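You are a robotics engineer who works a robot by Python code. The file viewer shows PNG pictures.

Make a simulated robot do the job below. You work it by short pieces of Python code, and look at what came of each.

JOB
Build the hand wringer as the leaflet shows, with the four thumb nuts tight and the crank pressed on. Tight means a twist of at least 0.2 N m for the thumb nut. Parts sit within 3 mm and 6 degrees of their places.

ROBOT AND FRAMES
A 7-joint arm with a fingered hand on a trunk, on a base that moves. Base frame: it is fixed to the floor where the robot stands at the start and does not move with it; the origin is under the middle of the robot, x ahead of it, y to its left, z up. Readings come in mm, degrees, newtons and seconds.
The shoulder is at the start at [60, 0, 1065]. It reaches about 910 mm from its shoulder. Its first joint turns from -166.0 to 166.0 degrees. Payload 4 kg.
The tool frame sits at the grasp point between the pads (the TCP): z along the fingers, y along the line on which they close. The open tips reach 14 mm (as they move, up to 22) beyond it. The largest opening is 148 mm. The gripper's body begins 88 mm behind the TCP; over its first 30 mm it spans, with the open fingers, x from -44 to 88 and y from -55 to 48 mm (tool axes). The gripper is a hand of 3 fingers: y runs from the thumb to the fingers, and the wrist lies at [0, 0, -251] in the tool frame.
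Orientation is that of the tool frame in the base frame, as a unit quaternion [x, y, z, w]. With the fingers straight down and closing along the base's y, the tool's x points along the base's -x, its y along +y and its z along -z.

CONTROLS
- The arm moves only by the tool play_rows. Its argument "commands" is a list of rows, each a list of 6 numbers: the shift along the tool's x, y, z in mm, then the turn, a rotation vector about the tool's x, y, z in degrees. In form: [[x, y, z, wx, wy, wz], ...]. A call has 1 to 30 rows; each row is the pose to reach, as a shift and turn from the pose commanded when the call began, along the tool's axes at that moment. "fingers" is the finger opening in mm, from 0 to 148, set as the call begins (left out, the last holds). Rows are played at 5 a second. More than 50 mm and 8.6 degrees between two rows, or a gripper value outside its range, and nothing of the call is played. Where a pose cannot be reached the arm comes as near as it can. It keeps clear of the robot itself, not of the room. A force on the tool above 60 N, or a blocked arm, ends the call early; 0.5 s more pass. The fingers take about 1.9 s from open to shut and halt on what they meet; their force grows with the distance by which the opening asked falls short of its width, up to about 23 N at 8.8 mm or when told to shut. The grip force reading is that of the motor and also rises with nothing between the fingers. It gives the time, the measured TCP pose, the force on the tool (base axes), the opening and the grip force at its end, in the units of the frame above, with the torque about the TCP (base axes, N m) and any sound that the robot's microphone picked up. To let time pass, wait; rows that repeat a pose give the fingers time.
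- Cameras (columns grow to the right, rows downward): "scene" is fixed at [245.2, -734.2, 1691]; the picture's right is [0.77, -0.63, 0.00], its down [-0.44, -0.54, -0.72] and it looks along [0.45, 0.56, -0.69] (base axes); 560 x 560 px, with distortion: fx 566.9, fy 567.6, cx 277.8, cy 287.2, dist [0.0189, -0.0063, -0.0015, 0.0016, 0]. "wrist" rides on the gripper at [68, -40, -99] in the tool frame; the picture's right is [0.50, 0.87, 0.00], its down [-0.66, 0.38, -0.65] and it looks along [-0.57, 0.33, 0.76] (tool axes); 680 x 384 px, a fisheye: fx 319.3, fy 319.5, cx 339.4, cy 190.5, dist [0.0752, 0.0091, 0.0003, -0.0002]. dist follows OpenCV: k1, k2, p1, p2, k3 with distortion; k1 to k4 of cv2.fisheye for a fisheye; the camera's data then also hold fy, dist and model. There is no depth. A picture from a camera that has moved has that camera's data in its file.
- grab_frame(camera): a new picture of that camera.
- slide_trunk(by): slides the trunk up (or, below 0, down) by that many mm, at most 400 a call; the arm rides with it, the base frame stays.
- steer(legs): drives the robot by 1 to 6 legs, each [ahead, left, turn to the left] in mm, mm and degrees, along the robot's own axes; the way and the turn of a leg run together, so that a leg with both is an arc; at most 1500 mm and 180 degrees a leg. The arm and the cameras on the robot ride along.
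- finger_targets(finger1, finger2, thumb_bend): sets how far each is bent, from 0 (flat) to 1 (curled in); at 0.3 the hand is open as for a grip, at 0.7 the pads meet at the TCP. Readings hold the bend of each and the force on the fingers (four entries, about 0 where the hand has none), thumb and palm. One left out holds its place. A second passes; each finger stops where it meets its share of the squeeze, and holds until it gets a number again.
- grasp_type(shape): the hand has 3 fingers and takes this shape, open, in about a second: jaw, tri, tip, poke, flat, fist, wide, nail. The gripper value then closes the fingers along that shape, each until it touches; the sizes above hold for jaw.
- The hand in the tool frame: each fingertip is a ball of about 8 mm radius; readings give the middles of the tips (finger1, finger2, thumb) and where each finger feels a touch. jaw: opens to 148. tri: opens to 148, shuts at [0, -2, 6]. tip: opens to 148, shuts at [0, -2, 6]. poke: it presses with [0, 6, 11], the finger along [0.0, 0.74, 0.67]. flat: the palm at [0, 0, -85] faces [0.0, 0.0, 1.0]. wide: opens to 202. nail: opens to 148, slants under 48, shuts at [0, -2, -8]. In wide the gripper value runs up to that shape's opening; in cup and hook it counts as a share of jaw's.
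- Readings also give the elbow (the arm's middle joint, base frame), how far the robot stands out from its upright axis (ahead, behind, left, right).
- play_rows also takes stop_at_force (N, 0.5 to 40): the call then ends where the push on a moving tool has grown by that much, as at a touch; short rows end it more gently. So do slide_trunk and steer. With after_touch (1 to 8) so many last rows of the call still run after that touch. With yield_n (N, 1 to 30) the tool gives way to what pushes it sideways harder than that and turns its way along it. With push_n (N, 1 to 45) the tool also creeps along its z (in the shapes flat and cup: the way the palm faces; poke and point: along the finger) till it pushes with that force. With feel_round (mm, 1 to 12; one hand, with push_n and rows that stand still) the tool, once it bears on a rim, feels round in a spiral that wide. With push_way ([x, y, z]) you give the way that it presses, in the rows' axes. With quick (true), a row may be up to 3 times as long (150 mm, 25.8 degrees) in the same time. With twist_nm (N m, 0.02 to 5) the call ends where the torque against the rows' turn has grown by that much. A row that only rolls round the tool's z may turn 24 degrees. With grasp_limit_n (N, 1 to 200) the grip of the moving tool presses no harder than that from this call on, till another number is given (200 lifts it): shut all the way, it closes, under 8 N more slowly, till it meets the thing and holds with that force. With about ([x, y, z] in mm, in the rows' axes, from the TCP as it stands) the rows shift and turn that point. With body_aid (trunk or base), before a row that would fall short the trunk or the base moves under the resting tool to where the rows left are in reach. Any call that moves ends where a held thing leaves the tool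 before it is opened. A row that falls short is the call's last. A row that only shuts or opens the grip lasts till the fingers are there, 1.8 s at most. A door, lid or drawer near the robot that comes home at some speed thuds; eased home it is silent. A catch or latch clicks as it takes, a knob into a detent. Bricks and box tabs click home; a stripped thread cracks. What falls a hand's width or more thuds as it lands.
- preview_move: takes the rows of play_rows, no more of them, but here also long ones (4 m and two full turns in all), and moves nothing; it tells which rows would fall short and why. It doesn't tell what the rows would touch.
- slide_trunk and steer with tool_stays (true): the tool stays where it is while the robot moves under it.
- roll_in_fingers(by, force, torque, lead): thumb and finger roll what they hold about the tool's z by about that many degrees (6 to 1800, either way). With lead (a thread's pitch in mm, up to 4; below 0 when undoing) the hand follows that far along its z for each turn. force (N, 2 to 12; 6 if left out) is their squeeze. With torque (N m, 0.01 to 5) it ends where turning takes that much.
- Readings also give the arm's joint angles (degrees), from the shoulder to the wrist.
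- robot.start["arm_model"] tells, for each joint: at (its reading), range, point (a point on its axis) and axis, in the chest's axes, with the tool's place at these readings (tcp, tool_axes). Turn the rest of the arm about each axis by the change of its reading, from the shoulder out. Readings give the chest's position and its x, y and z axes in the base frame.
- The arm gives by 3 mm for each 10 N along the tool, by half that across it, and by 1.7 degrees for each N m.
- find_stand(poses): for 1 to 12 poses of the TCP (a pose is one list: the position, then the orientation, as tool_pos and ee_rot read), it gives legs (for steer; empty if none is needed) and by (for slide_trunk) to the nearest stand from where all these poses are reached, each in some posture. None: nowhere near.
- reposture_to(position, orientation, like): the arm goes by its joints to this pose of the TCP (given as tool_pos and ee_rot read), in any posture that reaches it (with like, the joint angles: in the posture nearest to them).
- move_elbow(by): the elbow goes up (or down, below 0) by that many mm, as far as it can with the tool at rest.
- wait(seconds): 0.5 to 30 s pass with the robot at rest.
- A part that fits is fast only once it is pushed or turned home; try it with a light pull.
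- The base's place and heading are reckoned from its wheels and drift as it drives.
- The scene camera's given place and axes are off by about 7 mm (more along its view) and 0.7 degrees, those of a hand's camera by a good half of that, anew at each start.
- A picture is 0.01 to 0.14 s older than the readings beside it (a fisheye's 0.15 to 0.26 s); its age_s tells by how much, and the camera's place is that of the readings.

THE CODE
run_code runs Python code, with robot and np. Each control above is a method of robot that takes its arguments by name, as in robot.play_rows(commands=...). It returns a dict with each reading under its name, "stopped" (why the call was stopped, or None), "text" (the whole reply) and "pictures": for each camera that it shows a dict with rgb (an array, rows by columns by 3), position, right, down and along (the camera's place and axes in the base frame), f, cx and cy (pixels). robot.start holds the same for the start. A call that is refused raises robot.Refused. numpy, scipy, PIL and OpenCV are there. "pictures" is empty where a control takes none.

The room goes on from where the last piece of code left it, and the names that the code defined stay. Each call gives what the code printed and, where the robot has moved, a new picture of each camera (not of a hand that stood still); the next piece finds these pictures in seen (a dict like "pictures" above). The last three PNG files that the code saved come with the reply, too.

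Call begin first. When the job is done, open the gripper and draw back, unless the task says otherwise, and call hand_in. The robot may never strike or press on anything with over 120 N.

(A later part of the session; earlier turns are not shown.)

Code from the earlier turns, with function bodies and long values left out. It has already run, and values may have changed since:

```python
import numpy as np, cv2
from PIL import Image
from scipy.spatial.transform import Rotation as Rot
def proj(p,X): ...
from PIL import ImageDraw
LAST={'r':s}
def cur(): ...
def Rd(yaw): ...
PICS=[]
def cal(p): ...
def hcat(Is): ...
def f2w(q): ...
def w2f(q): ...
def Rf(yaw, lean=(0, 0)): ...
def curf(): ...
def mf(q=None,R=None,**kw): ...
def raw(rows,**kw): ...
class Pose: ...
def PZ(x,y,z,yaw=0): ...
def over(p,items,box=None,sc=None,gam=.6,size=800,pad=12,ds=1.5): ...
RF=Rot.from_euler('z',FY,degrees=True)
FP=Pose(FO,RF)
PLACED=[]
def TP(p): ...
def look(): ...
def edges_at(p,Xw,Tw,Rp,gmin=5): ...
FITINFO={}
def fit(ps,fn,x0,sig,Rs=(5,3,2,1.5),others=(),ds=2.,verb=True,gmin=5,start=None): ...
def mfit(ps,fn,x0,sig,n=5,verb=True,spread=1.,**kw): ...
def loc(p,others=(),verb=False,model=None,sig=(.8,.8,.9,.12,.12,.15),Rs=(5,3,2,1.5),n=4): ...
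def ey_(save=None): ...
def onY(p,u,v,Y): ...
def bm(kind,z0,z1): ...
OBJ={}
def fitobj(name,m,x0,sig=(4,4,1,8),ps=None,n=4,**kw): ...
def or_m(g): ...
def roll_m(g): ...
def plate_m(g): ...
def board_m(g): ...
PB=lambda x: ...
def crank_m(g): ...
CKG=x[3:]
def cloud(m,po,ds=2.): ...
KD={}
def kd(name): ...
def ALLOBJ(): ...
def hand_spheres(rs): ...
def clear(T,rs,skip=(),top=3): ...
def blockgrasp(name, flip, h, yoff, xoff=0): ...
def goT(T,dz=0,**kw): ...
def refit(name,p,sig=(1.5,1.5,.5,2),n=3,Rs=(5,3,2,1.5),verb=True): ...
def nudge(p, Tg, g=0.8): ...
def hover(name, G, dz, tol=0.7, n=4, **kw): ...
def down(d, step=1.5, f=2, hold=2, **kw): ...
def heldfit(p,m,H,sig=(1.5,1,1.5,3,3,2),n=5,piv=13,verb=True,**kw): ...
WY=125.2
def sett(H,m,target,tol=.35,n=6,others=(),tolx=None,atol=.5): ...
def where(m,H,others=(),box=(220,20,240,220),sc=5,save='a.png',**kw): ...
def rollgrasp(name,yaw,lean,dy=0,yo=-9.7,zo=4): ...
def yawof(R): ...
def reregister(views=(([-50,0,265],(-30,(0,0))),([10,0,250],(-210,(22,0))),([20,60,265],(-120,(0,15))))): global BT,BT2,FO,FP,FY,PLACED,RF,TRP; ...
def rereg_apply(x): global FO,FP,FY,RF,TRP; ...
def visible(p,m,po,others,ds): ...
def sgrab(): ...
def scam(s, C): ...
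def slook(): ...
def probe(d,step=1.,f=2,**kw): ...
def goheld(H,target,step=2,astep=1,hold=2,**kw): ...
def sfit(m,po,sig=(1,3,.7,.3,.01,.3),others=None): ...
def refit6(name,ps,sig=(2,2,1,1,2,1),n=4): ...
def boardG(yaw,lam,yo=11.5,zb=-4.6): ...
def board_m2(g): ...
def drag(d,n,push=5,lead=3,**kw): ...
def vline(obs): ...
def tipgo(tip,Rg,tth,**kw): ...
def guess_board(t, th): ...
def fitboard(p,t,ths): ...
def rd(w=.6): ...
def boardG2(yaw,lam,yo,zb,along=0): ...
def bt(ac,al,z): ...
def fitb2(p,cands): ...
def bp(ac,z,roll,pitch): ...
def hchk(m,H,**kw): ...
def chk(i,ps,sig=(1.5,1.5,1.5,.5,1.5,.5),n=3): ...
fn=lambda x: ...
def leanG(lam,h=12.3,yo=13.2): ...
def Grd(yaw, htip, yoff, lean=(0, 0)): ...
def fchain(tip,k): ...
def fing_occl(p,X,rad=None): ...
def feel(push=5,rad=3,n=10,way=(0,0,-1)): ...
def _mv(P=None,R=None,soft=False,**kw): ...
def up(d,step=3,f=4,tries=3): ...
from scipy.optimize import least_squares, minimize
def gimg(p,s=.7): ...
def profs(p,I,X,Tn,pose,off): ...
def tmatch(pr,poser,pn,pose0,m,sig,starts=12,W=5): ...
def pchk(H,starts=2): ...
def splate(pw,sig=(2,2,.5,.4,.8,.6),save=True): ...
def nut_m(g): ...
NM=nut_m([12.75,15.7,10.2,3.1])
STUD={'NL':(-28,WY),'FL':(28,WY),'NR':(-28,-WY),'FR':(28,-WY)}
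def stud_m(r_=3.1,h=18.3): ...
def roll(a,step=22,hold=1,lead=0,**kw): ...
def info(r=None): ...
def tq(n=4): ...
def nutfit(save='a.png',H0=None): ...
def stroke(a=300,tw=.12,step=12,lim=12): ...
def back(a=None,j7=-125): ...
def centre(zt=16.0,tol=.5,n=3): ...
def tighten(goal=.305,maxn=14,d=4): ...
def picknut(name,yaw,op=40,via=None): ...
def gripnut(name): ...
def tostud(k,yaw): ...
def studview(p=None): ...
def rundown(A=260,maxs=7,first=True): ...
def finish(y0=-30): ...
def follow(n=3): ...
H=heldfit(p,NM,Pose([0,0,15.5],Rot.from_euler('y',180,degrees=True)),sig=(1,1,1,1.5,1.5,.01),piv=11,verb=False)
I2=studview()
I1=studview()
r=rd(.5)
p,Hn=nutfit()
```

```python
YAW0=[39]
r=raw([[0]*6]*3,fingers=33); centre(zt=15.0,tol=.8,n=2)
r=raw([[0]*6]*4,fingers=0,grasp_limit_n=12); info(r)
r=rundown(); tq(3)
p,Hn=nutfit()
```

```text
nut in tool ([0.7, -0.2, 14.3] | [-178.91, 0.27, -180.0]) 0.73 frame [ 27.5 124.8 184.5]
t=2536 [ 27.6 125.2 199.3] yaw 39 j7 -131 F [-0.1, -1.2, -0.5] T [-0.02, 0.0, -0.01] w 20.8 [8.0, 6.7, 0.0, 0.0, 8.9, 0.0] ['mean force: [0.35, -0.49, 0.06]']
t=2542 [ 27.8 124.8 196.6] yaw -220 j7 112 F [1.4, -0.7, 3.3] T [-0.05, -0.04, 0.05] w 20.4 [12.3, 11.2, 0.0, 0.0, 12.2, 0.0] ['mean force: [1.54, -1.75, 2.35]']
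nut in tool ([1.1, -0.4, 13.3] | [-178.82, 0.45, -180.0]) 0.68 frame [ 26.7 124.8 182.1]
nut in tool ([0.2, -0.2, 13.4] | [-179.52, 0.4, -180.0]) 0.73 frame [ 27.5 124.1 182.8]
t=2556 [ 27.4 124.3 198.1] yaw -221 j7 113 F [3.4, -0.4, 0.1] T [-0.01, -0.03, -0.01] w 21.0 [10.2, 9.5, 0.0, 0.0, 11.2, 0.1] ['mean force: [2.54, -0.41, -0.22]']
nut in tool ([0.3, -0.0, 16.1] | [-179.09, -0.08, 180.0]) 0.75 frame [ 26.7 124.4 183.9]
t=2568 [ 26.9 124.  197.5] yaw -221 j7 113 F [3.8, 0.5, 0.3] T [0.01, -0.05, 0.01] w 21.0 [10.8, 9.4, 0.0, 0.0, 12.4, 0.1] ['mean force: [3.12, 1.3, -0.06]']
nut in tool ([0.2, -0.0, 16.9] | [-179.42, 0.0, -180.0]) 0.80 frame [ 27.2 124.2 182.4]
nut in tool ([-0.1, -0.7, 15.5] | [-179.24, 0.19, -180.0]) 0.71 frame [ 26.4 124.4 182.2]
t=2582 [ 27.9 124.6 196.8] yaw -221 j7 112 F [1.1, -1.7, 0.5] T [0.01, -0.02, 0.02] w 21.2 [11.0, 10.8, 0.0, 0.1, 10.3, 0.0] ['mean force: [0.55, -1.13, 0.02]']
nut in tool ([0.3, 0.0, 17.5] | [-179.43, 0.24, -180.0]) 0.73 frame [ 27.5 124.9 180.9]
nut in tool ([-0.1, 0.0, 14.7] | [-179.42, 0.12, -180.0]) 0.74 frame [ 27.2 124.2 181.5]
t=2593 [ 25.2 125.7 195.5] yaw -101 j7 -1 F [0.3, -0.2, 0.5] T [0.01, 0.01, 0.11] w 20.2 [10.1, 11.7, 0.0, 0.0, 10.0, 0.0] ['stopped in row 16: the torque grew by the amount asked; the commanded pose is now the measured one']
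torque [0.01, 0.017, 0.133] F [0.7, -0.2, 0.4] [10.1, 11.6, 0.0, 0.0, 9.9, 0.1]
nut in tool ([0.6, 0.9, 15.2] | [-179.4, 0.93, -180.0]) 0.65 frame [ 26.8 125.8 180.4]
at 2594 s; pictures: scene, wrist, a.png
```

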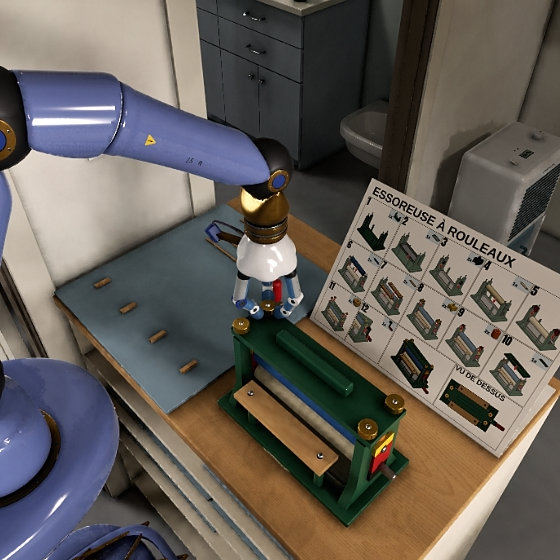

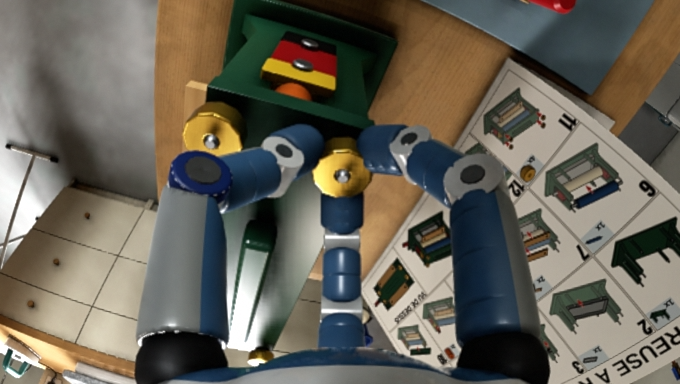

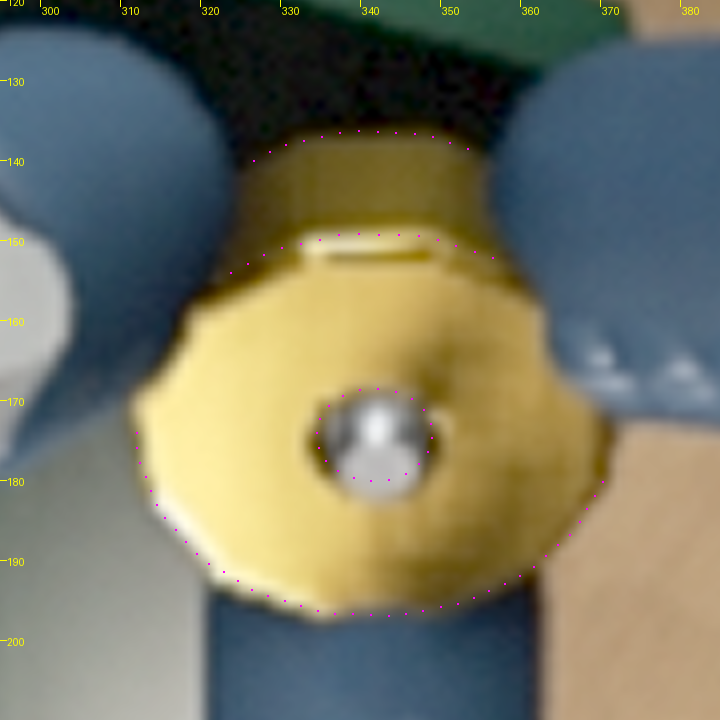

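```python
r=raw([[0,0,-.5,0,0,0],[0,0,-1,0,0,0],[0,0,-1.3,0,0,0]],fingers=33)
t=finish()
p,Hn=nutfit()
r=raw([[0]*6]*4,fingers=36); tq(4)
r=up(45)
PLACED.append((NM,FP*PZ(28,WY,180.7)))
```

```text
nut in tool ([0.0, 0.4, 14.8] | [-179.67, -0.42, 180.0]) 0.58 frame [ 26.6 125.3 181.4]
nut in tool ([0.2, 0.5, 16.4] | [-179.57, -0.37, 180.0]) 0.62 frame [ 26.6 125.  181. ]
torque [-0.035, -0.015, -0.08] F [-0.3, -0.6, -0.0] [15.8, 17.8, 0.0, 0.1, 18.6, 0.0]
t=2607 [ 27.1 124.7 197.8] yaw -80 j7 -21 F [1.8, 2.6, -0.6] T [0.01, -0.05, 0.27] w 21.2 [19.6, 19.6, 0.0, 0.1, 19.2, 0.0] []
torque [0.0, 0.01, 0.283] F [1.3, 2.0, 0.4] [19.6, 19.2, 0.1, 0.1, 18.3, 0.0]
0 yaw -83.7 0.25   torque [0.01, -0.015, 0.293] F [1.4, 2.4, 0.0] [20.0, 19.8, 0.0, 0.1, 18.8, 0.0]
1 yaw -87.5 0.31   torque [-0.022, -0.012, 0.292] F [1.0, 2.2, -1.7] [18.9, 17.1, 0.0, 0.1, 17.1, 0.1]
2 yaw -91.4 0.33   torque [-0.038, 0.03, 0.305] F [-1.4, -0.5, -0.7] [18.0, 17.4, 0.1, 0.0, 19.2, 0.0]
nut in tool ([0.5, 0.5, 16.9] | [-179.77, 0.57, -180.0]) 0.68 frame [ 27.4 125.5 180.9]
torque [0.012, 0.015, -0.002] F [-0.1, -0.1, 0.0] [0.0, 0.0, 0.0, 0.0, 0.1, 0.0]
t=2627 f [ 27.1 123.8 244.4] yaw -92.0 z [0.001, -0.004] F [0.  0.4 0.6] T [-0.02, 0.0, 0.0] w 37.8 gf 0.0 j7 -10.4   ['mean force: [0.09, -0.14, -0.4]', "joints allow a turn about the tool's z of: [190.0, -170.0]"]
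at 2627 s; pictures: scene, wrist, a.png
```

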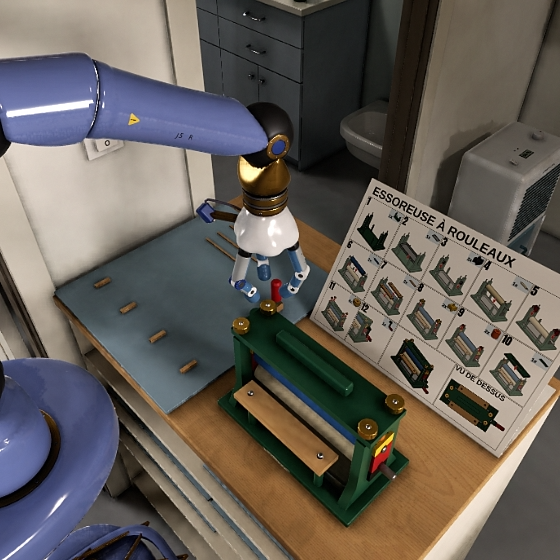

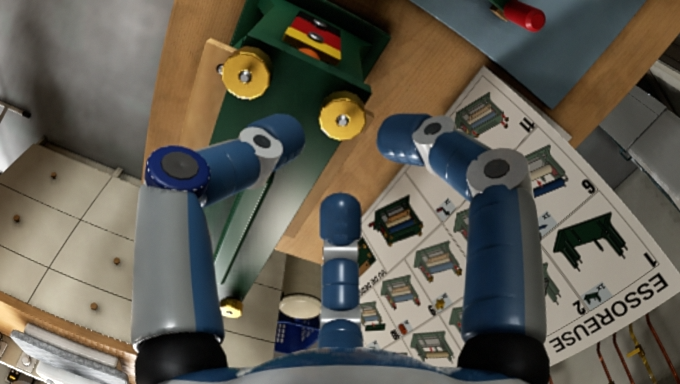

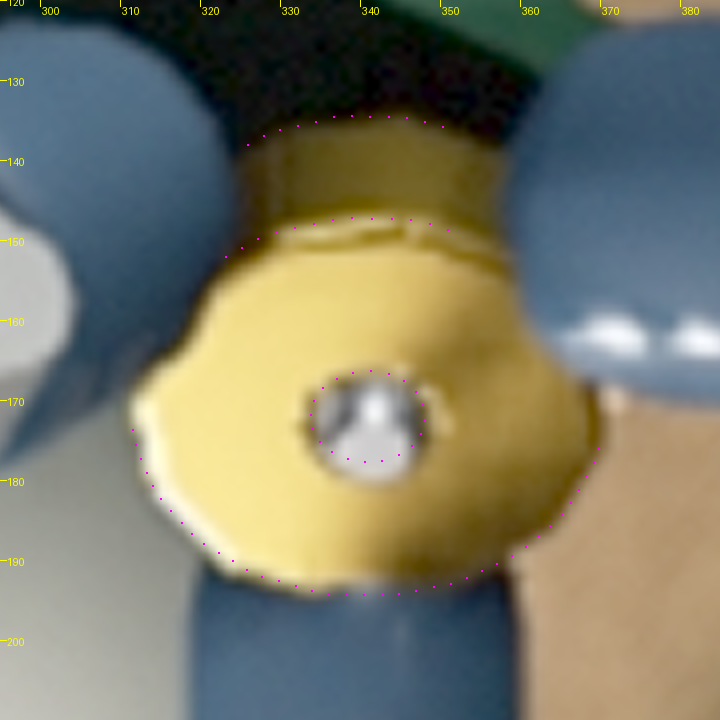

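```python
def retest(k,y0=-35):
    x,y=STUD[k]
    mf([x,y,244],Rf(y0),step=20,quiet=True,fingers=37)
    mf([x,y,218],step=4,quiet=True,hold=2,stop_at_force=3)
    p=look(); Hn=heldfit(p,NM,TP(p).inv()*FP*PZ(x,y,180.7),sig=(2,2,.5,.3,.3,.01),piv=11,verb=False); print(k,'nut',Hn.P,'%.2f'%FITINFO['score'])
    assert np.abs(Hn.P[:2]).max()<4
    raw([[Hn.P[0]*j/3*.8,Hn.P[1]*j/3*.8,0,0,0,0] for j in (1,2,3,3)])
    r=down(curf()[2]-198,step=1.5,f=2.5); assert not r['stopped']
    centre(zt=16.2,tol=.7,n=3)
    r=raw([[0]*6]*6,fingers=0,grasp_limit_n=20); tq(2)
    t=tighten(.28,maxn=12)
    r=raw([[0]*6]*4,fingers=37); r=up(45)
    return t
for k in ('NL','FR','NR'): print('==',k,retest(k))
```

```text
NL nut [ 3.5 -1.4 36.3] 0.73
t=2635 f [-29.1 124.7 198.2] yaw -35.0 z [-0.002, 0.007] F [ 0.  -1.2 -0.1] T [0.0, 0.01, 0.03] w 38.1 gf 0.0 j7 -69.1   ['mean force: [-0.12, 0.03, -0.09]', "joints allow a turn about the tool's z of: [250.0, -110.0]"]
nut in tool ([0.6, -0.1, 16.9] | [179.91, -0.51, -180.0]) 0.73 frame [-29.1 125.4 181.5]
torque [0.015, 0.055, -0.075] F [-0.9, -0.1, -0.2] [17.2, 16.1, 0.1, 0.1, 17.8, 0.0]
0 yaw -38.8 -0.01   torque [-0.005, 0.015, 0.012] F [0.1, -0.9, 0.9] [12.9, 11.8, 0.0, 0.0, 13.5, 0.0]
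1 yaw -42.7 0.03   torque [0.012, 0.022, 0.09] F [-0.6, -0.3, -0.2] [17.8, 16.0, 0.0, 0.1, 18.1, 0.0]
2 yaw -46.7 0.21   torque [0.022, 0.04, 0.188] F [-2.4, 0.3, 0.5] [18.5, 16.2, 0.1, 0.0, 18.2, 0.1]
3 yaw -50.6 0.25   torque [0.022, 0.0, 0.285] F [-0.6, -0.2, 0.2] [19.5, 18.3, 0.1, 0.1, 19.7, 0.0]
t=2656 f [-27.9 124.7 242.3] yaw -50.9 z [-0.005, 0.003] F [ 0.4 -0.2  0. ] T [0.02, 0.0, 0.02] w 36.5 gf 0.1 j7 -53.9   ['mean force: [0.24, 0.26, 0.04]', "joints allow a turn about the tool's z of: [230.0, -120.0]"]
== NL 0.28500000000000003
FR nut [ 2.2  1.3 38.7] 0.71
t=2665 f [  26.8 -125.   199.2] yaw -35.1 z [0.003, 0.001] F [-0.3 -0.5 -0.5] T [0.02, -0.01, -0.01] w 36.5 gf 0.0 j7 -93.9   ['mean force: [-0.18, -0.09, 0.64]', "joints allow a turn about the tool's z of: [300.0, -100.0]"]
nut in tool ([-0.1, 0.5, 17.3] | [179.46, -0.19, -180.0]) 0.60 frame [  27.6 -124.7  181.6]
nut in tool ([-0.6, -0.4, 15.9] | [179.47, -0.02, -180.0]) 0.60 frame [  27.9 -125.6  181. ]
torque [-0.035, 0.025, -0.055] F [-2.7, -1.8, 0.1] [16.6, 18.1, 0.1, 0.0, 19.4, 0.1]
0 yaw -39.0 -0.01   torque [-0.032, 0.022, -0.035] F [-2.0, -2.6, 0.0] [16.9, 17.1, 0.0, 0.0, 20.3, 0.0]
1 yaw -42.9 0.06   torque [-0.032, 0.01, 0.062] F [0.1, -0.8, 0.2] [17.4, 17.4, 0.1, 0.0, 19.5, 0.1]
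2 yaw -46.9 0.16   torque [-0.028, -0.015, 0.172] F [0.3, 0.0, 0.4] [18.8, 18.1, 0.0, 0.1, 18.9, 0.1]
3 yaw -50.8 0.24   torque [-0.05, 0.032, 0.255] F [-2.8, -2.7, 0.2] [18.9, 17.7, 0.0, 0.0, 21.2, 0.1]
4 yaw -54.4 0.3   torque [-0.058, 0.0, 0.305] F [-0.2, -3.4, 0.1] [18.3, 20.1, 0.1, 0.1, 21.6, 0.1]
t=2688 f [  27.4 -123.9  241.8] yaw -54.7 z [0.007, 0.001] F [ 0.5 -0.2 -0.8] T [-0.01, 0.0, 0.03] w 37.2 gf 0.0 j7 -75.8   ['mean force: [0.1, -0.01, 0.5]', "joints allow a turn about the tool's z of: [270.0, -110.0]"]
== FR 0.305
NR nut [ 0.   1.  37.2] 0.74
t=2696 f [ -28.2 -125.7  197.8] yaw -35.5 z [0.001, -0.003] F [-0.   1.1  0.6] T [0.03, -0.01, 0.01] w 37.2 gf 0.1 j7 -97.6   ['mean force: [0.14, -0.7, 0.12]', "joints allow a turn about the tool's z of: [310.0, -110.0]"]
nut in tool ([0.3, -0.4, 16.5] | [179.96, -0.19, -180.0]) 0.65 frame [ -28.3 -124.9  181.4]
torque [0.02, 0.025, 0.055] F [-1.2, 0.1, 0.5] [18.3, 17.0, 0.0, 0.1, 18.5, 0.0]
0 yaw -39.1 0.1   torque [0.01, 0.018, 0.132] F [-1.2, 1.2, -0.4] [17.9, 19.7, 0.0, 0.1, 19.7, 0.0]
1 yaw -43.2 0.13   torque [0.002, 0.045, 0.02] F [-1.0, 0.5, 0.8] [16.1, 12.0, 0.1, 0.0, 13.5, 0.0]
2 yaw -47.2 -0.05   torque [0.012, 0.025, -0.103] F [1.4, -0.8, 1.0] [22.1, 16.6, 0.0, 0.0, 17.5, 0.0]
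3 yaw -51.3 -0.09   torque [0.03, 0.025, -0.045] F [-0.9, -0.7, -0.2] [22.2, 15.0, 0.0, 0.1, 17.2, 0.1]
4 yaw -55.3 0.03   torque [0.012, 0.025, 0.072] F [-2.9, -2.2, -0.0] [21.5, 16.3, 0.0, 0.0, 18.4, 0.1]
5 yaw -59.2 0.12   torque [-0.028, 0.018, 0.198] F [-2.9, -2.0, 0.1] [20.2, 17.1, 0.0, 0.1, 17.9, 0.0]
6 yaw -62.7 0.28   torque [-0.012, 0.002, 0.28] F [-2.6, -2.0, 0.1] [20.3, 18.6, 0.0, 0.0, 19.5, 0.0]
t=2725 f [ -28.5 -125.3  241.9] yaw -63.3 z [-0.007, 0.0] F [-0.1 -0.1 -1.1] T [-0.02, -0.01, 0.03] w 38.3 gf 0.0 j7 -72.0   ['mean force: [-0.16, 0.11, 0.24]', "joints allow a turn about the tool's z of: [280.0, -110.0]"]
== NR 0.28
at 2725 s; pictures: scene, wrist
```

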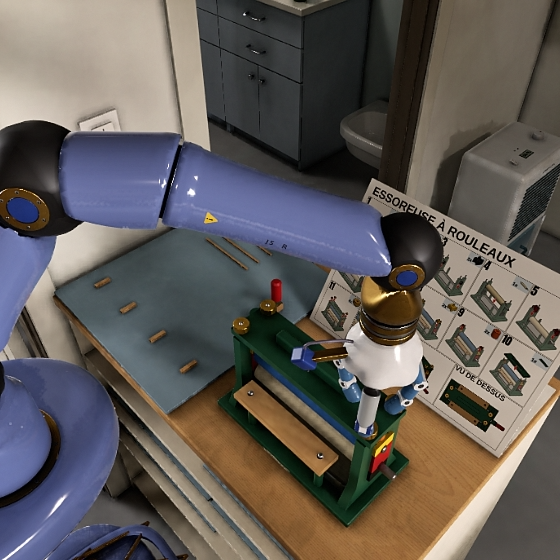

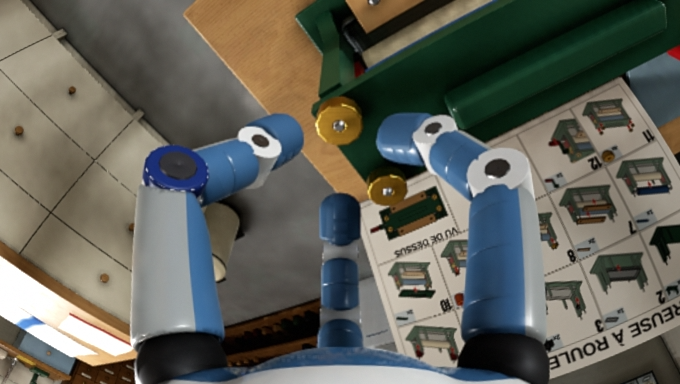

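```python
r=mf([60,-130,262],Rf(-30),step=15)
r=mf([150,-120,235],Rf(-30,(12,0)),step=10,fingers=110)
r=mf([165,-120,190],step=6,stop_at_force=3)
p=look()
def leafview(p,y0,y1,s0,s1,res=6):
    ys=np.linspace(y1,y0,int((y1-y0)*res)); ss=np.linspace(s1,s0,int((s1-s0)*res)); Yg,Sg=np.meshgrid(ys,ss)
    c=1/np.hypot(1,.573); Q=np.stack([184+.573*Sg*c,Yg,Sg*c],-1).reshape(-1,3); u=proj(p,FP(Q)).reshape(*Yg.shape,2).astype(np.float32)
    import cv2; I=cv2.remap(p['rgb'],u[...,0],u[...,1],cv2.INTER_CUBIC); return Image.fromarray((255*(I/255.)**.6).astype(np.uint8))
leafview(p,-230,-20,10,150,res=6).save('a.png')
```

```text
t=2727 f [  60.7 -128.8  262. ] yaw -30.3 z [0.008, -0.0] F [-1.  -0.7 -0.6] T [-0.01, -0.02, -0.04] w 38.3 gf 0.1 j7 -96.9   ["joints allow a turn about the tool's z of: [290.0, -80.0]"]
t=2730 f [ 148.  -119.3  236.6] yaw -29.3 z [0.2, 0.001] F [ 0.6 -0.1  1.1] T [0.02, 0.03, -0.01] w 104.9 gf 0.0 j7 -94.6   ["joints allow a turn about the tool's z of: [280.0, -90.0]"]
t=2732 f [ 166.1 -121.1  188.5] yaw -29.3 z [0.2, 0.001] F [ 0.2 -0.1 -0.3] T [0.01, 0.0, 0.0] w 104.9 gf 0.0 j7 -94.1   ["joints allow a turn about the tool's z of: [280.0, -90.0]"]
at 2732 s; pictures: scene, wrist, a.png
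```

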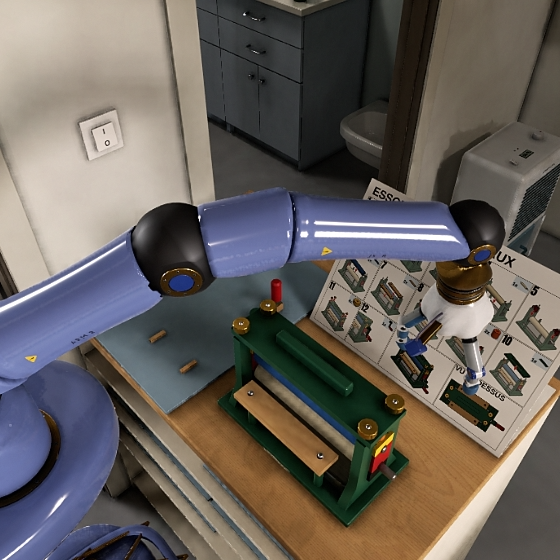

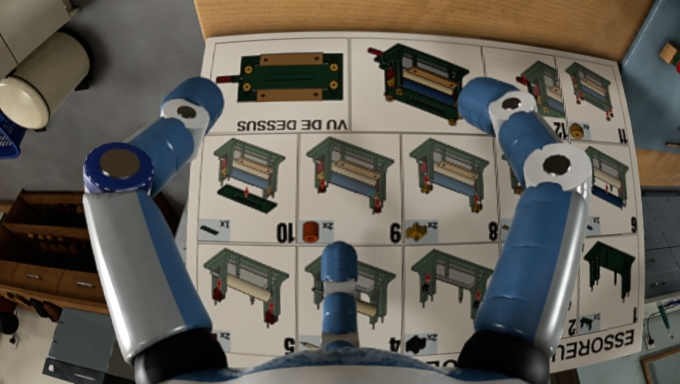

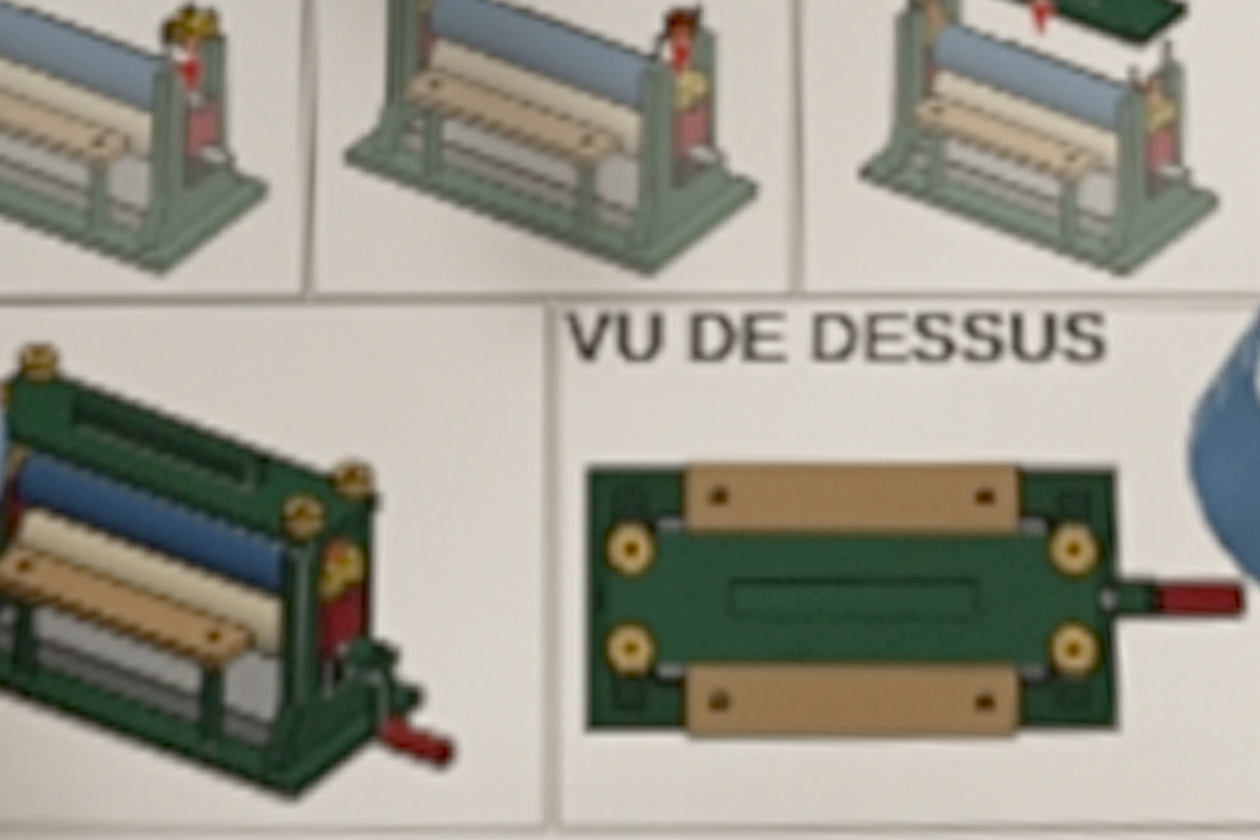

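```python
r=mf([150,-110,270],step=10)
r=mf([80,60,285],Rf(-30),step=20,fingers=45)
def Rh(armdir):
    # tool z along +Y of the frame; the tool direction armdir (x,y) points down
    a=np.r_[armdir,0]/np.linalg.norm(armdir); z=np.array([0,0,1.]); At=np.stack([a,np.cross(z,a),z],1)
    dn=np.array([0,0,-1.]); y=np.array([0,1.,0]); Af=np.stack([dn,np.cross(y,dn),y],1)
    return RF*Rot.from_matrix(Af@At.T)
for nm,ad in (('A',(0,1)),('B',(-.866,-.5))):
    R_=Rh(ad); poses=[list(f2w([0,y,z]))+list(R_.as_quat()) for y,z in ((-250,130),(-230,80.5),(-190,80.5),(-150,80.5))]
    poses=[[float(a) for a in q_] for q_ in poses]
    r=robot.find_stand(poses=poses); print(nm,r['text'])
print(robot.start['arm_model'])
print(LAST['r']['text'])
```

```text
t=2734 f [ 148.6 -110.2  269.8] yaw -29.4 z [0.2, 0.001] F [ 0.4 -0.6  0.8] T [-0.02, 0.01, -0.04] w 104.9 gf 0.0 j7 -93.4   ["joints allow a turn about the tool's z of: [280.0, -90.0]"]
t=2737 f [ 82.6  60.2 284.3] yaw -29.9 z [0.004, -0.001] F [-0.2 -0.8  0.5] T [-0.04, -0.02, 0.01] w 43.5 gf 0.1 j7 -77.2   ["joints allow a turn about the tool's z of: [290.0, -100.0]"]
A legs: [[75.0, -300.0, 0.0]]
by: -100.0
B legs: [[75.0, -300.0, 0.0]]
by: -100.0
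{'at': [18.46, -2.82, -3.66, 88.51, -0.19, 94.3, -112.14], 'range': [[-164.0, 164.0], [-84.0, 118.0], [-147.0, 147.0], [2.0, 147.0], [-164.0, 164.0], [-115.0, 115.0], [-172.0, 172.0]], 'point': [[60.0, 0.0, -161.7], [60.0, 0.0, 0.2], [55.3, 1.5, 101.1], [78.1, -8.6, 338.2], [171.1, -46.5, 382.4], [374.2, -129.1, 398.9], [374.2, -129.1, 328.9]], 'axis': [[0.0, 0.0, -1.0], [0.3167, 0.9485, 0.0], [-0.0467, 0.0155, 0.9988], [0.3766, 0.9264, 0.0032], [0.9237, -0.3757, 0.0751], [0.3768, 0.9263, 0.0], [0.0, -0.0001, -1.0]], 'slides': [False, False, False, False, False, False, False], 'tcp': [374.2, -129.2, 148.2], 'tool_axes': [[-1.0, 0.0, 0.0], [0.0, 1.0, -0.0001], [0.0, -0.0001, -1.0]]}
clock: 2737.1
tool_pos: [689.3, -302.1, 1144.3]
ee_rot: [0.223, 0.975, 0.0, 0.002]
contact_force: [-0.1, -0.8, 0.5]
wrist_torque: [-0.04, -0.02, 0.01]
grip_width: 43.5
grasp_force: 0.1
shape: jaw
bend: [0.58, 0.58, 0.58]
finger forces: [0.1, 0.0, 0.0, 0.0, 0.1, 0.0]
fingertips: [[26.1, 15.2, 6.3], [-26.6, 15.3, 5.5], [-0.2, -30.1, 6.2]]
joint angles: [20.8, 25.3, 7.3, 78.4, -3.2, 76.1, -77.2]
elbow: [374.6, -226.2, 1436.1]
joints allow a turn about the tool's z of: [290.0, -100.0]
trunk travel left (down, up): [-581.0, 9.0]
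robot x, y, heading: [147.0, -169.8, 0.2]
stands out: [611.0, 309.0, 309.0, 278.0]
chest position: [146.6, -171.1, 1145.6]
chest axes: [[1.0, 0.0091, -0.0001], [-0.0091, 1.0, -0.0001], [0.0001, 0.0001, 1.0]]
at 2737 s; pictures: scene, wrist
```

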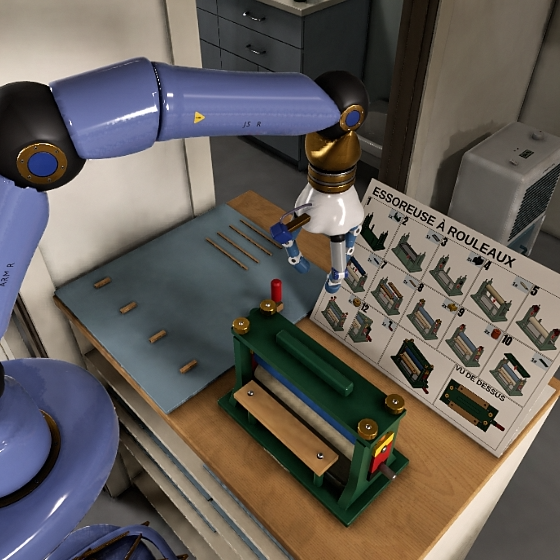

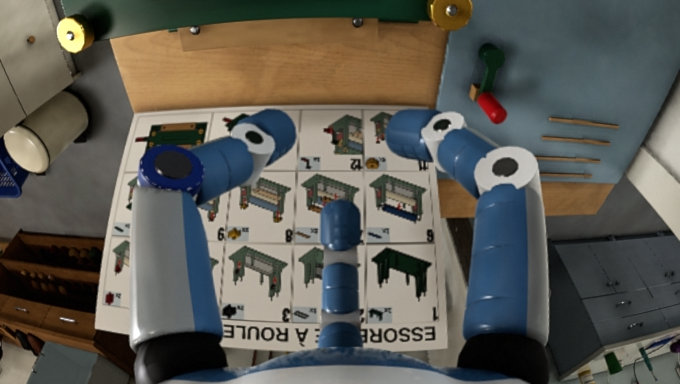

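```python
import cv2
def floormap(p,x0=-900,x1=1500,y0=-2200,y1=200,res=.3):
    xs=np.linspace(x1,x0,int((x1-x0)*res)); ys=np.linspace(y1,y0,int((y1-y0)*res)); Yg,Xg=np.meshgrid(ys,xs)
    Q=np.stack([Xg,Yg,0*Xg],-1).reshape(-1,3); u=proj(p,Q).reshape(*Xg.shape,2).astype(np.float32)
    I=cv2.remap(p['rgb'],u[...,0],u[...,1],cv2.INTER_LINEAR); I[((Q-p['position'])@p['along']).reshape(Xg.shape)<0]=0
    I=Image.fromarray((255*(I/255.)**.6).astype(np.uint8)); d=ImageDraw.Draw(I)
    for y in range(-2000,201,200): d.line([(y1-y)*res,0,(y1-y)*res,8],fill='yellow'); d.text(((y1-y)*res,10),str(y),fill='yellow')
    for x in range(-800,1401,200): d.line([0,(x1-x)*res,8,(x1-x)*res],fill='yellow'); d.text((10,(x1-x)*res),str(x),fill='yellow')
    for c in ((147,-170),(150,-800)): d.ellipse([(y1-c[1]-310)*res,(x1-c[0]-310)*res,(y1-c[1]+310)*res,(x1-c[0]+310)*res],outline='red')
    return I
cand=[]
for q_ in PICS[-260:]:
    if q_.get('cam')!='wrist': continue
    f_=w2f(q_['tool_pos']); cand.append((round(float(yawof(q_['R']))),np.round(f_).tolist(),q_['i']))
sel=[c for c in cand if c[1][1]<-100 and (c[0]<-100)]; print(sel)
ims=[floormap(cal(PICS[c[2]])) for c in (sel[-1],)]
sel2=[c for c in cand if c[0]<-150]; print(sel2)
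ims.append(floormap(cal(PICS[sel2[0][2]])))
hcat(ims).save('a.png')
```

```text
[(-125, [27.0, -126.0, 197.0], 563), (-126, [-29.0, -123.0, 198.0], 587)]
[(-204, [-1.0, 486.0, 74.0], 372), (-204, [-0.0, 486.0, 24.0], 373), (-204, [8.0, 501.0, 24.0], 374), (-204, [13.0, 513.0, 26.0], 375), (-205, [-9.0, 526.0, 50.0], 376), (-205, [-9.0, 527.0, 42.0], 377), (-204, [-10.0, 529.0, 25.0], 378), (-204, [-10.0, 529.0, 25.0], 379), (-204, [-8.0, 529.0, 33.0], 380), (-204, [-8.0, 529.0, 33.0], 381), (-204, [-8.0, 529.0, 33.0], 382), (-200, [12.0, -1.0, 280.0], 410), (-197, [-73.0, 288.0, 87.0], 412), (-196, [-74.0, 286.0, 71.0], 413), (-197, [-74.0, 285.0, 67.0], 414), (-197, [-74.0, 286.0, 47.0], 415), (-196, [-72.0, 287.0, 46.0], 416), (-196, [-73.0, 287.0, 47.0], 417), (-196, [-73.0, 285.0, 27.0], 418), (-196, [-73.0, 285.0, 71.0], 419), (-180, [1.0, 120.0, 239.0], 420), (-180, [1.0, 118.0, 226.0], 421), (-180, [2.0, 119.0, 224.0], 422), (-179, [0.0, 119.0, 225.0], 423), (-180, [0.0, 117.0, 191.0], 424), (-180, [1.0, 120.0, 193.0], 425), (-180, [1.0, 119.0, 179.0], 426), (-180, [2.0, 119.0, 159.0], 427), (-180, [-1.0, 125.0, 234.0], 428), (-210, [-29.0, 124.0, 234.0], 531), (-235, [-29.0, 125.0, 197.0], 534), (-235, [-29.0, 124.0, 197.0], 535), (-235, [-29.0, 124.0, 197.0], 538), (-235, [-30.0, 124.0, 199.0], 539)]
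at 2737 s; pictures: a.png
```

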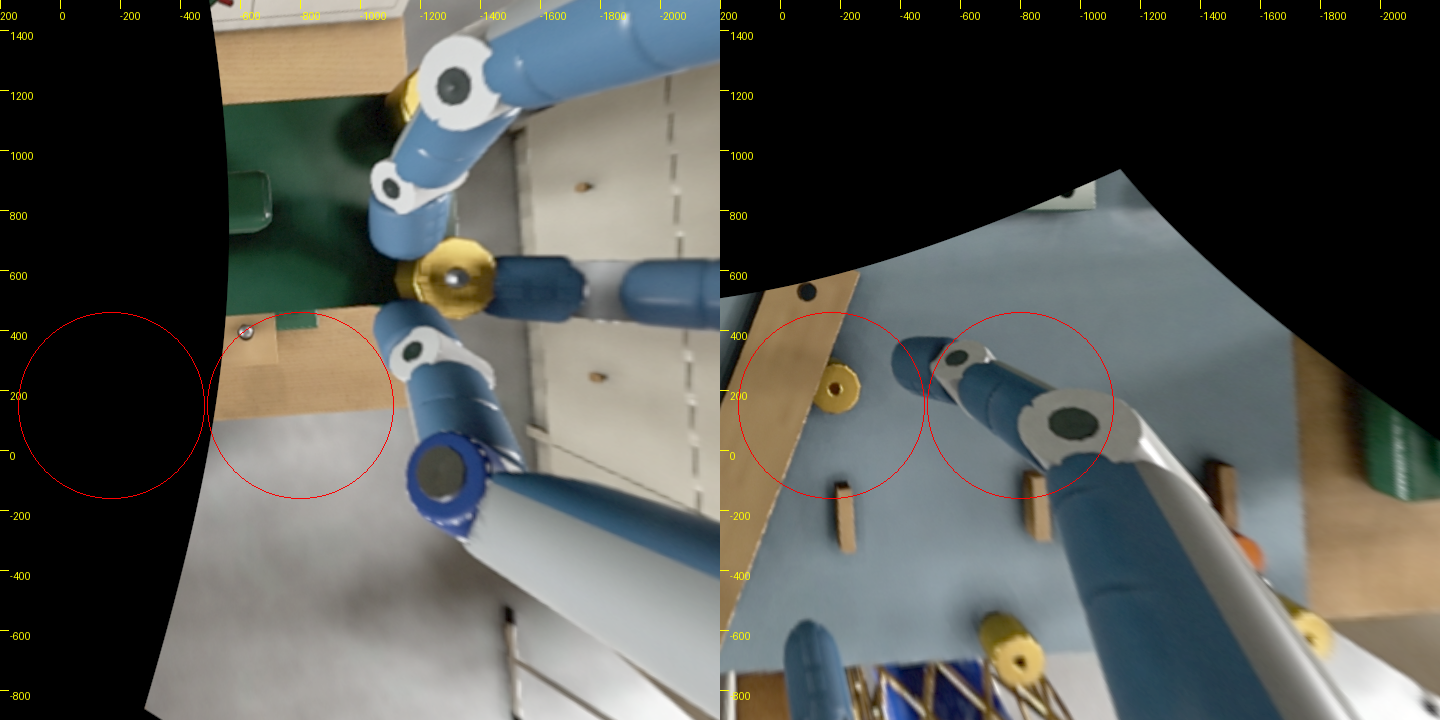

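```python
AM=robot.start['arm_model']
def fk(q,chest,cax=np.eye(3)):
    R=Rot.identity(); t=np.zeros(3); pts=[]
    for a,pt,ax,qi in zip(AM['at'],AM['point'],AM['axis'],q):
        pt=np.array(pt); ax=np.array(ax)/np.linalg.norm(ax); pts.append(R.apply(pt)+t)
        Rj=Rot.from_rotvec(ax*(qi-a),degrees=True); t=R.apply(pt-Rj.apply(pt))+t; R=R*Rj
    P=R.apply(AM['tcp'])+t; Rt=R*Rot.from_matrix(np.array(AM['tool_axes']).T)
    return np.array(chest)+P@cax,Rot.from_matrix(cax.T)*Rt,np.array(chest)+np.array(pts)@cax
r=LAST['r']; P_,R_,pts=fk(r['joint angles'],r['chest position'],np.array(r['chest axes'])); print(P_,r['tool_pos'],(R_.inv()*cur()[1]).magnitude()*57.3,pts[3],r['elbow'])
lo,hi=np.array(AM['range']).T
def ik(P,R,chest,q0,w=.02):
    def f(q):
        p_,r_,_=fk(q,chest); return np.r_[p_-P,(r_.inv()*R).as_rotvec(degrees=True)*3,w*(q-q0)]
    s=least_squares(f,np.clip(q0,lo+1,hi-1),bounds=(lo,hi)); return s.x,np.abs(s.fun[:6]).max()
for by,bx,bz in ((-650,160,1145),(-750,160,1145),(-850,160,1145),(-850,160,1060),(-950,160,1100)):
  for nm,ad in (('A',(0,1)),('B',(-.866,-.5))):
    best=[]
    for j5 in (-90,90):
      for j7 in (-100,0,100):
        q,e=ik(f2w([0,-165,80.5]),Rh(ad),[bx,by,bz],np.array([0,30,0,100,j5,80,j7.__float__()]))
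        if e<.5: best.append((np.min(np.minimum(q-lo,hi-q)),q))
    if best:
        m_,q=max(best,key=lambda a:a[0]); print(by,bz,nm,'margin %.0f'%m_,np.round(q).tolist(),'elbow',np.round(w2f(fk(q,[bx,by,bz])[2][3])).tolist())
```

```text
[ 689.8 -302.2 1143.9] [689.3, -302.1, 1144.3] 0.16784301846079897 [ 373.9 -227.5 1434.6] [374.6, -226.2, 1436.1]
-650 1145 A margin 22 [20.0, 67.0, 3.0, 98.0, 67.0, 93.0, 15.0] elbow [-114.0, -384.0, 383.0]
-650 1145 B margin 39 [40.0, 72.0, 29.0, 98.0, 49.0, 76.0, -94.0] elbow [-163.0, -473.0, 356.0]
-750 1145 A margin 27 [8.0, 66.0, 4.0, 103.0, 79.0, 88.0, 12.0] elbow [-102.0, -418.0, 389.0]
-750 1145 B margin 39 [34.0, 75.0, 36.0, 103.0, -125.0, -63.0, 83.0] elbow [-144.0, -544.0, 343.0]
-850 1145 A margin 31 [-4.0, 66.0, 6.0, 102.0, 91.0, 84.0, 12.0] elbow [-102.0, -450.0, 387.0]
-850 1145 B margin 38 [26.0, 80.0, 43.0, 102.0, -119.0, -52.0, 81.0] elbow [-123.0, -602.0, 317.0]
-850 1060 A margin 31 [-4.0, 53.0, 7.0, 109.0, 92.0, 84.0, 18.0] elbow [-135.0, -451.0, 374.0]
-850 1060 B margin 38 [30.0, 69.0, 50.0, 109.0, -116.0, -50.0, 86.0] elbow [-143.0, -612.0, 297.0]
-950 1100 A margin 41 [-10.0, 62.0, 15.0, 100.0, 98.0, 74.0, 16.0] elbow [-121.0, -512.0, 367.0]
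-950 1100 B margin 38 [18.0, 80.0, 52.0, 100.0, -111.0, -42.0, 80.0] elbow [-110.0, -649.0, 279.0]
at 2737 s; pictures: none, as the robot has not moved
```

```python
print(CKG)
r=mf([100,270,260],Rf(-92),step=20,fingers=70)
r=mf([130,300,130],Rf(-120),step=15)
pc1=look()
r=mf([100,244,130],Rf(-92),step=10)
r=mf([100,244,70],step=5,stop_at_force=2)
pc2=look()
CK,cp=OBJ['crank']
ims=[]
for q_ in (pc1,pc2):
    o_=refit('crank',q_,sig=(2,2,.5,2),n=5); print(FP.inv()*o_)
    u=proj(q_,o_([[25,0,30]]))[0]; b=(u[0]-100,max(u[1]-80,0),200,180); ims.append(over(q_,[(CK,o_)],box=b,sc=4.5,gam=.45,ds=1))
hcat(ims).save('a.png')
```

```text
[12.5 25.3 53.1  6.   6.9 10.  49. ]
t=2740 f [ 97.6 272.3 260.4] yaw -91.7 z [0.004, 0.001] F [ 0.5 -0.3  0. ] T [0.0, -0.02, 0.0] w 68.4 gf 0.0 j7 7.9   ["joints allow a turn about the tool's z of: [210.0, -220.0]"]
t=2743 f [129.5 295.7 130.6] yaw -120.0 z [-0.009, -0.005] F [-0.4  1.   0.4] T [-0.02, 0.01, 0.0] w 68.5 gf 0.0 j7 36.2   ["joints allow a turn about the tool's z of: [170.0, -250.0]"]
t=2744 f [102.  247.3 127.8] yaw -92.2 z [0.006, 0.003] F [-0.5 -0.4 -0.3] T [0.01, 0.01, 0.02] w 68.5 gf 0.0 j7 5.8   ["joints allow a turn about the tool's z of: [210.0, -220.0]"]
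t=2747 f [ 99.2 243.2  71.9] yaw -92.2 z [0.004, 0.004] F [ 0.   0.4 -0.2] T [0.0, -0.01, -0.03] w 68.5 gf 0.0 j7 5.7   ["joints allow a turn about the tool's z of: [210.0, -220.0]"]
mfit [1.02, 0.12, 0.77, -0.59] sd [0.06, 0.24, 0.33, 0.26] n 261 score 0.65
([103.3, 244.4, 8.8] | [0.0, 0.0, -2.12])
mfit [0.77, 2.3, -0.23, -0.36] sd [0.13, 0.19, 0.32, 0.16] n 263 score 0.56
([103.1, 246.6, 7.8] | [0.0, 0.0, -1.89])
at 2747 s; pictures: scene, wrist, a.png
```

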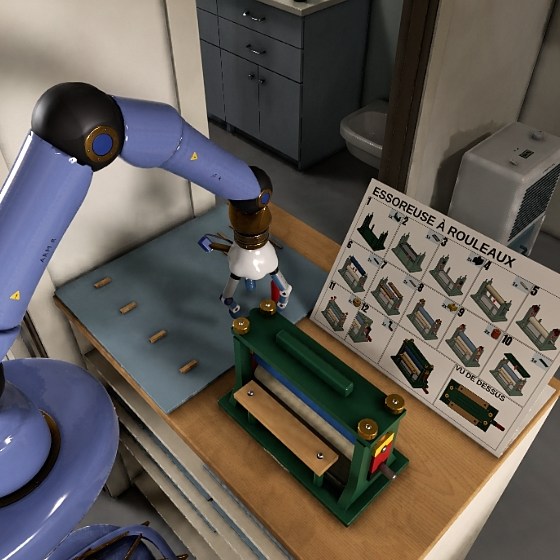

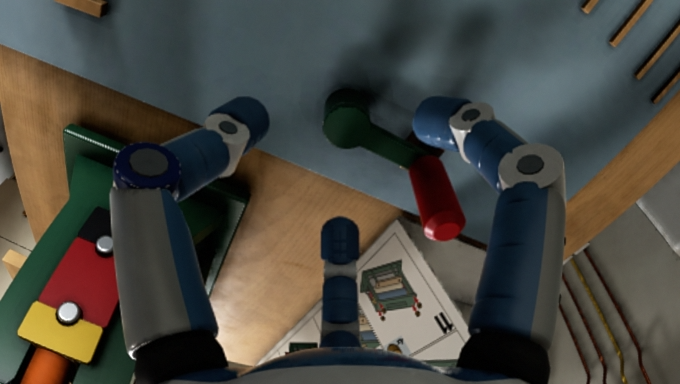

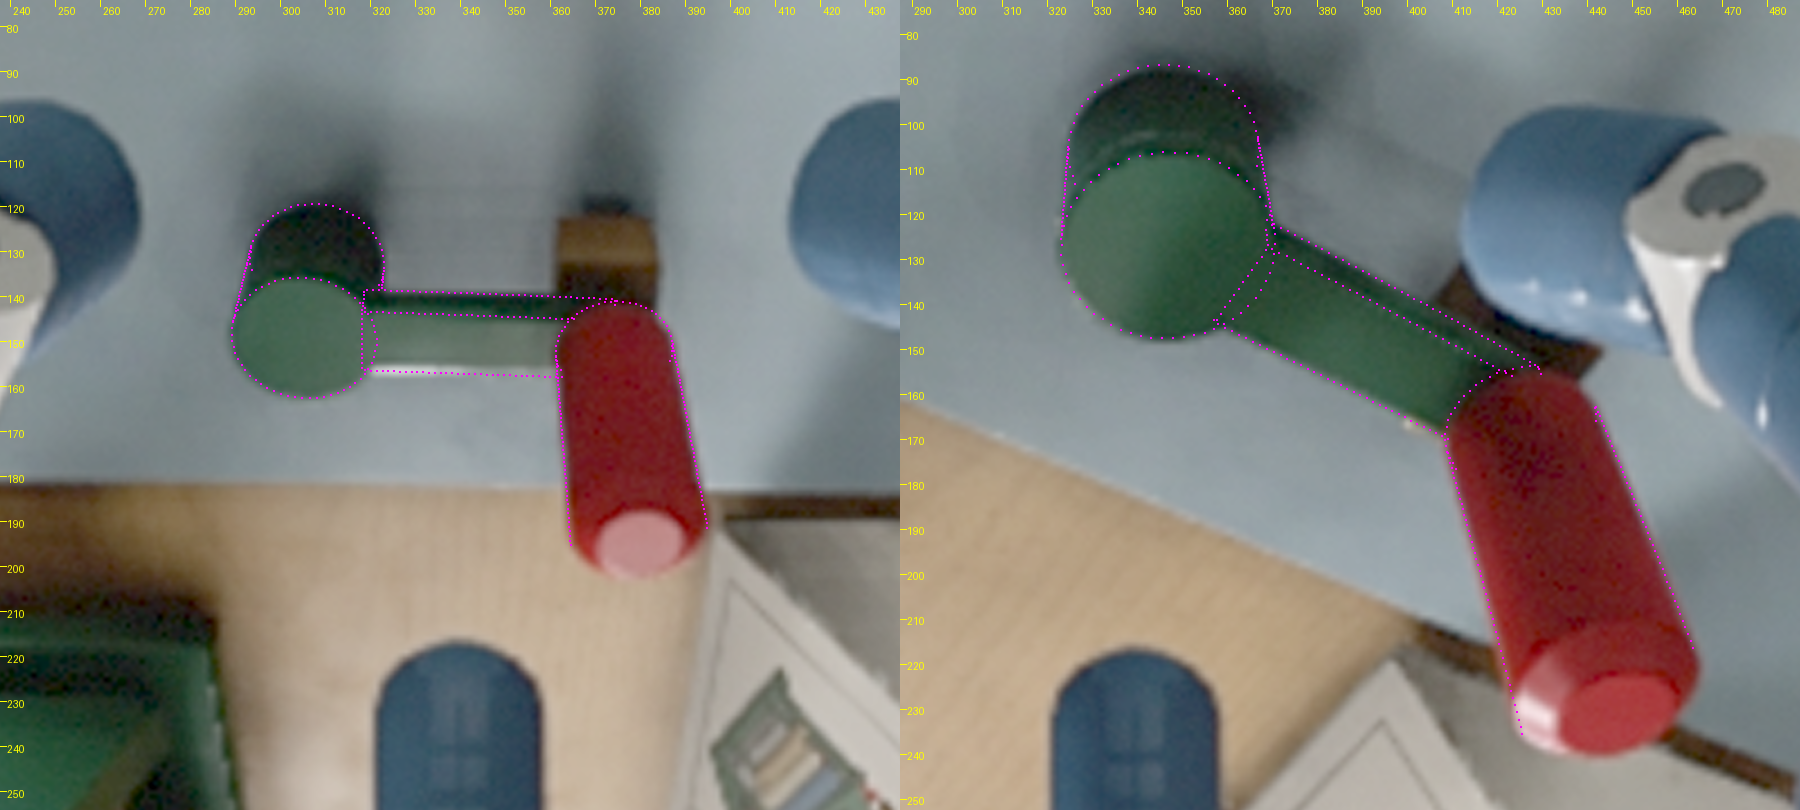

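```python
OBJ['crank']=(CK,refit('crank',pc2,sig=(2,2,.5,2),verb=False))
G=Pose([0,0,13+5.5],Rd(-90))
print(clear(OBJ['crank'][1]*G,(28,28,28),top=4))
r=raw([[0]*6]*2,fingers=40)
p,po,e=hover('crank',G,26,sig=(2,2,.5,1.5),tol=.6); OBJ['crank']=(CK,po)
r=down(25.5,step=1.5,f=2); assert not r['stopped']
p=look(); po=refit('crank',p,sig=(1.5,1.5,.7,1.5)); Hh=TP(p).inv()*po; print('in tool',Hh); CREF=(p,po)
over(p,[(CK,po)],box=(290,100,230,230),sc=4,gam=.45,ds=1).save('a.png')
```

```text
[(7.4, 'crank', 'f3.2'), (22.4, 'fix', 'f2.2'), (66.2, 'leaf', 'f2.2'), (71.5, 'frame', 'f2.2')]
hover 2 err [ 0.   0.4 -0.8] [-0.1  0.3  0.1] thing ([102.2, 245.2, 8.0] | [0.0, 0.0, -1.45]) score 0.53
t=2758 f [102.5 244.8  28.1] yaw -91.4 z [-0.002, -0.004] F [-0.  -0.2 -0.5] T [0.03, -0.04, -0.01] w 39.3 gf 0.1 j7 5.7   ['mean force: [-0.69, 0.22, 0.39]', "joints allow a turn about the tool's z of: [210.0, -220.0]"]
mfit [0.3, -0.34, 0.31, 0.13] sd [0.13, 0.23, 0.27, 0.16] n 237 score 0.47
in tool ([-0.4, -0.1, 19.6] | [-179.8, 0.08, 89.92])
at 2758 s; pictures: scene, wrist, a.png
```

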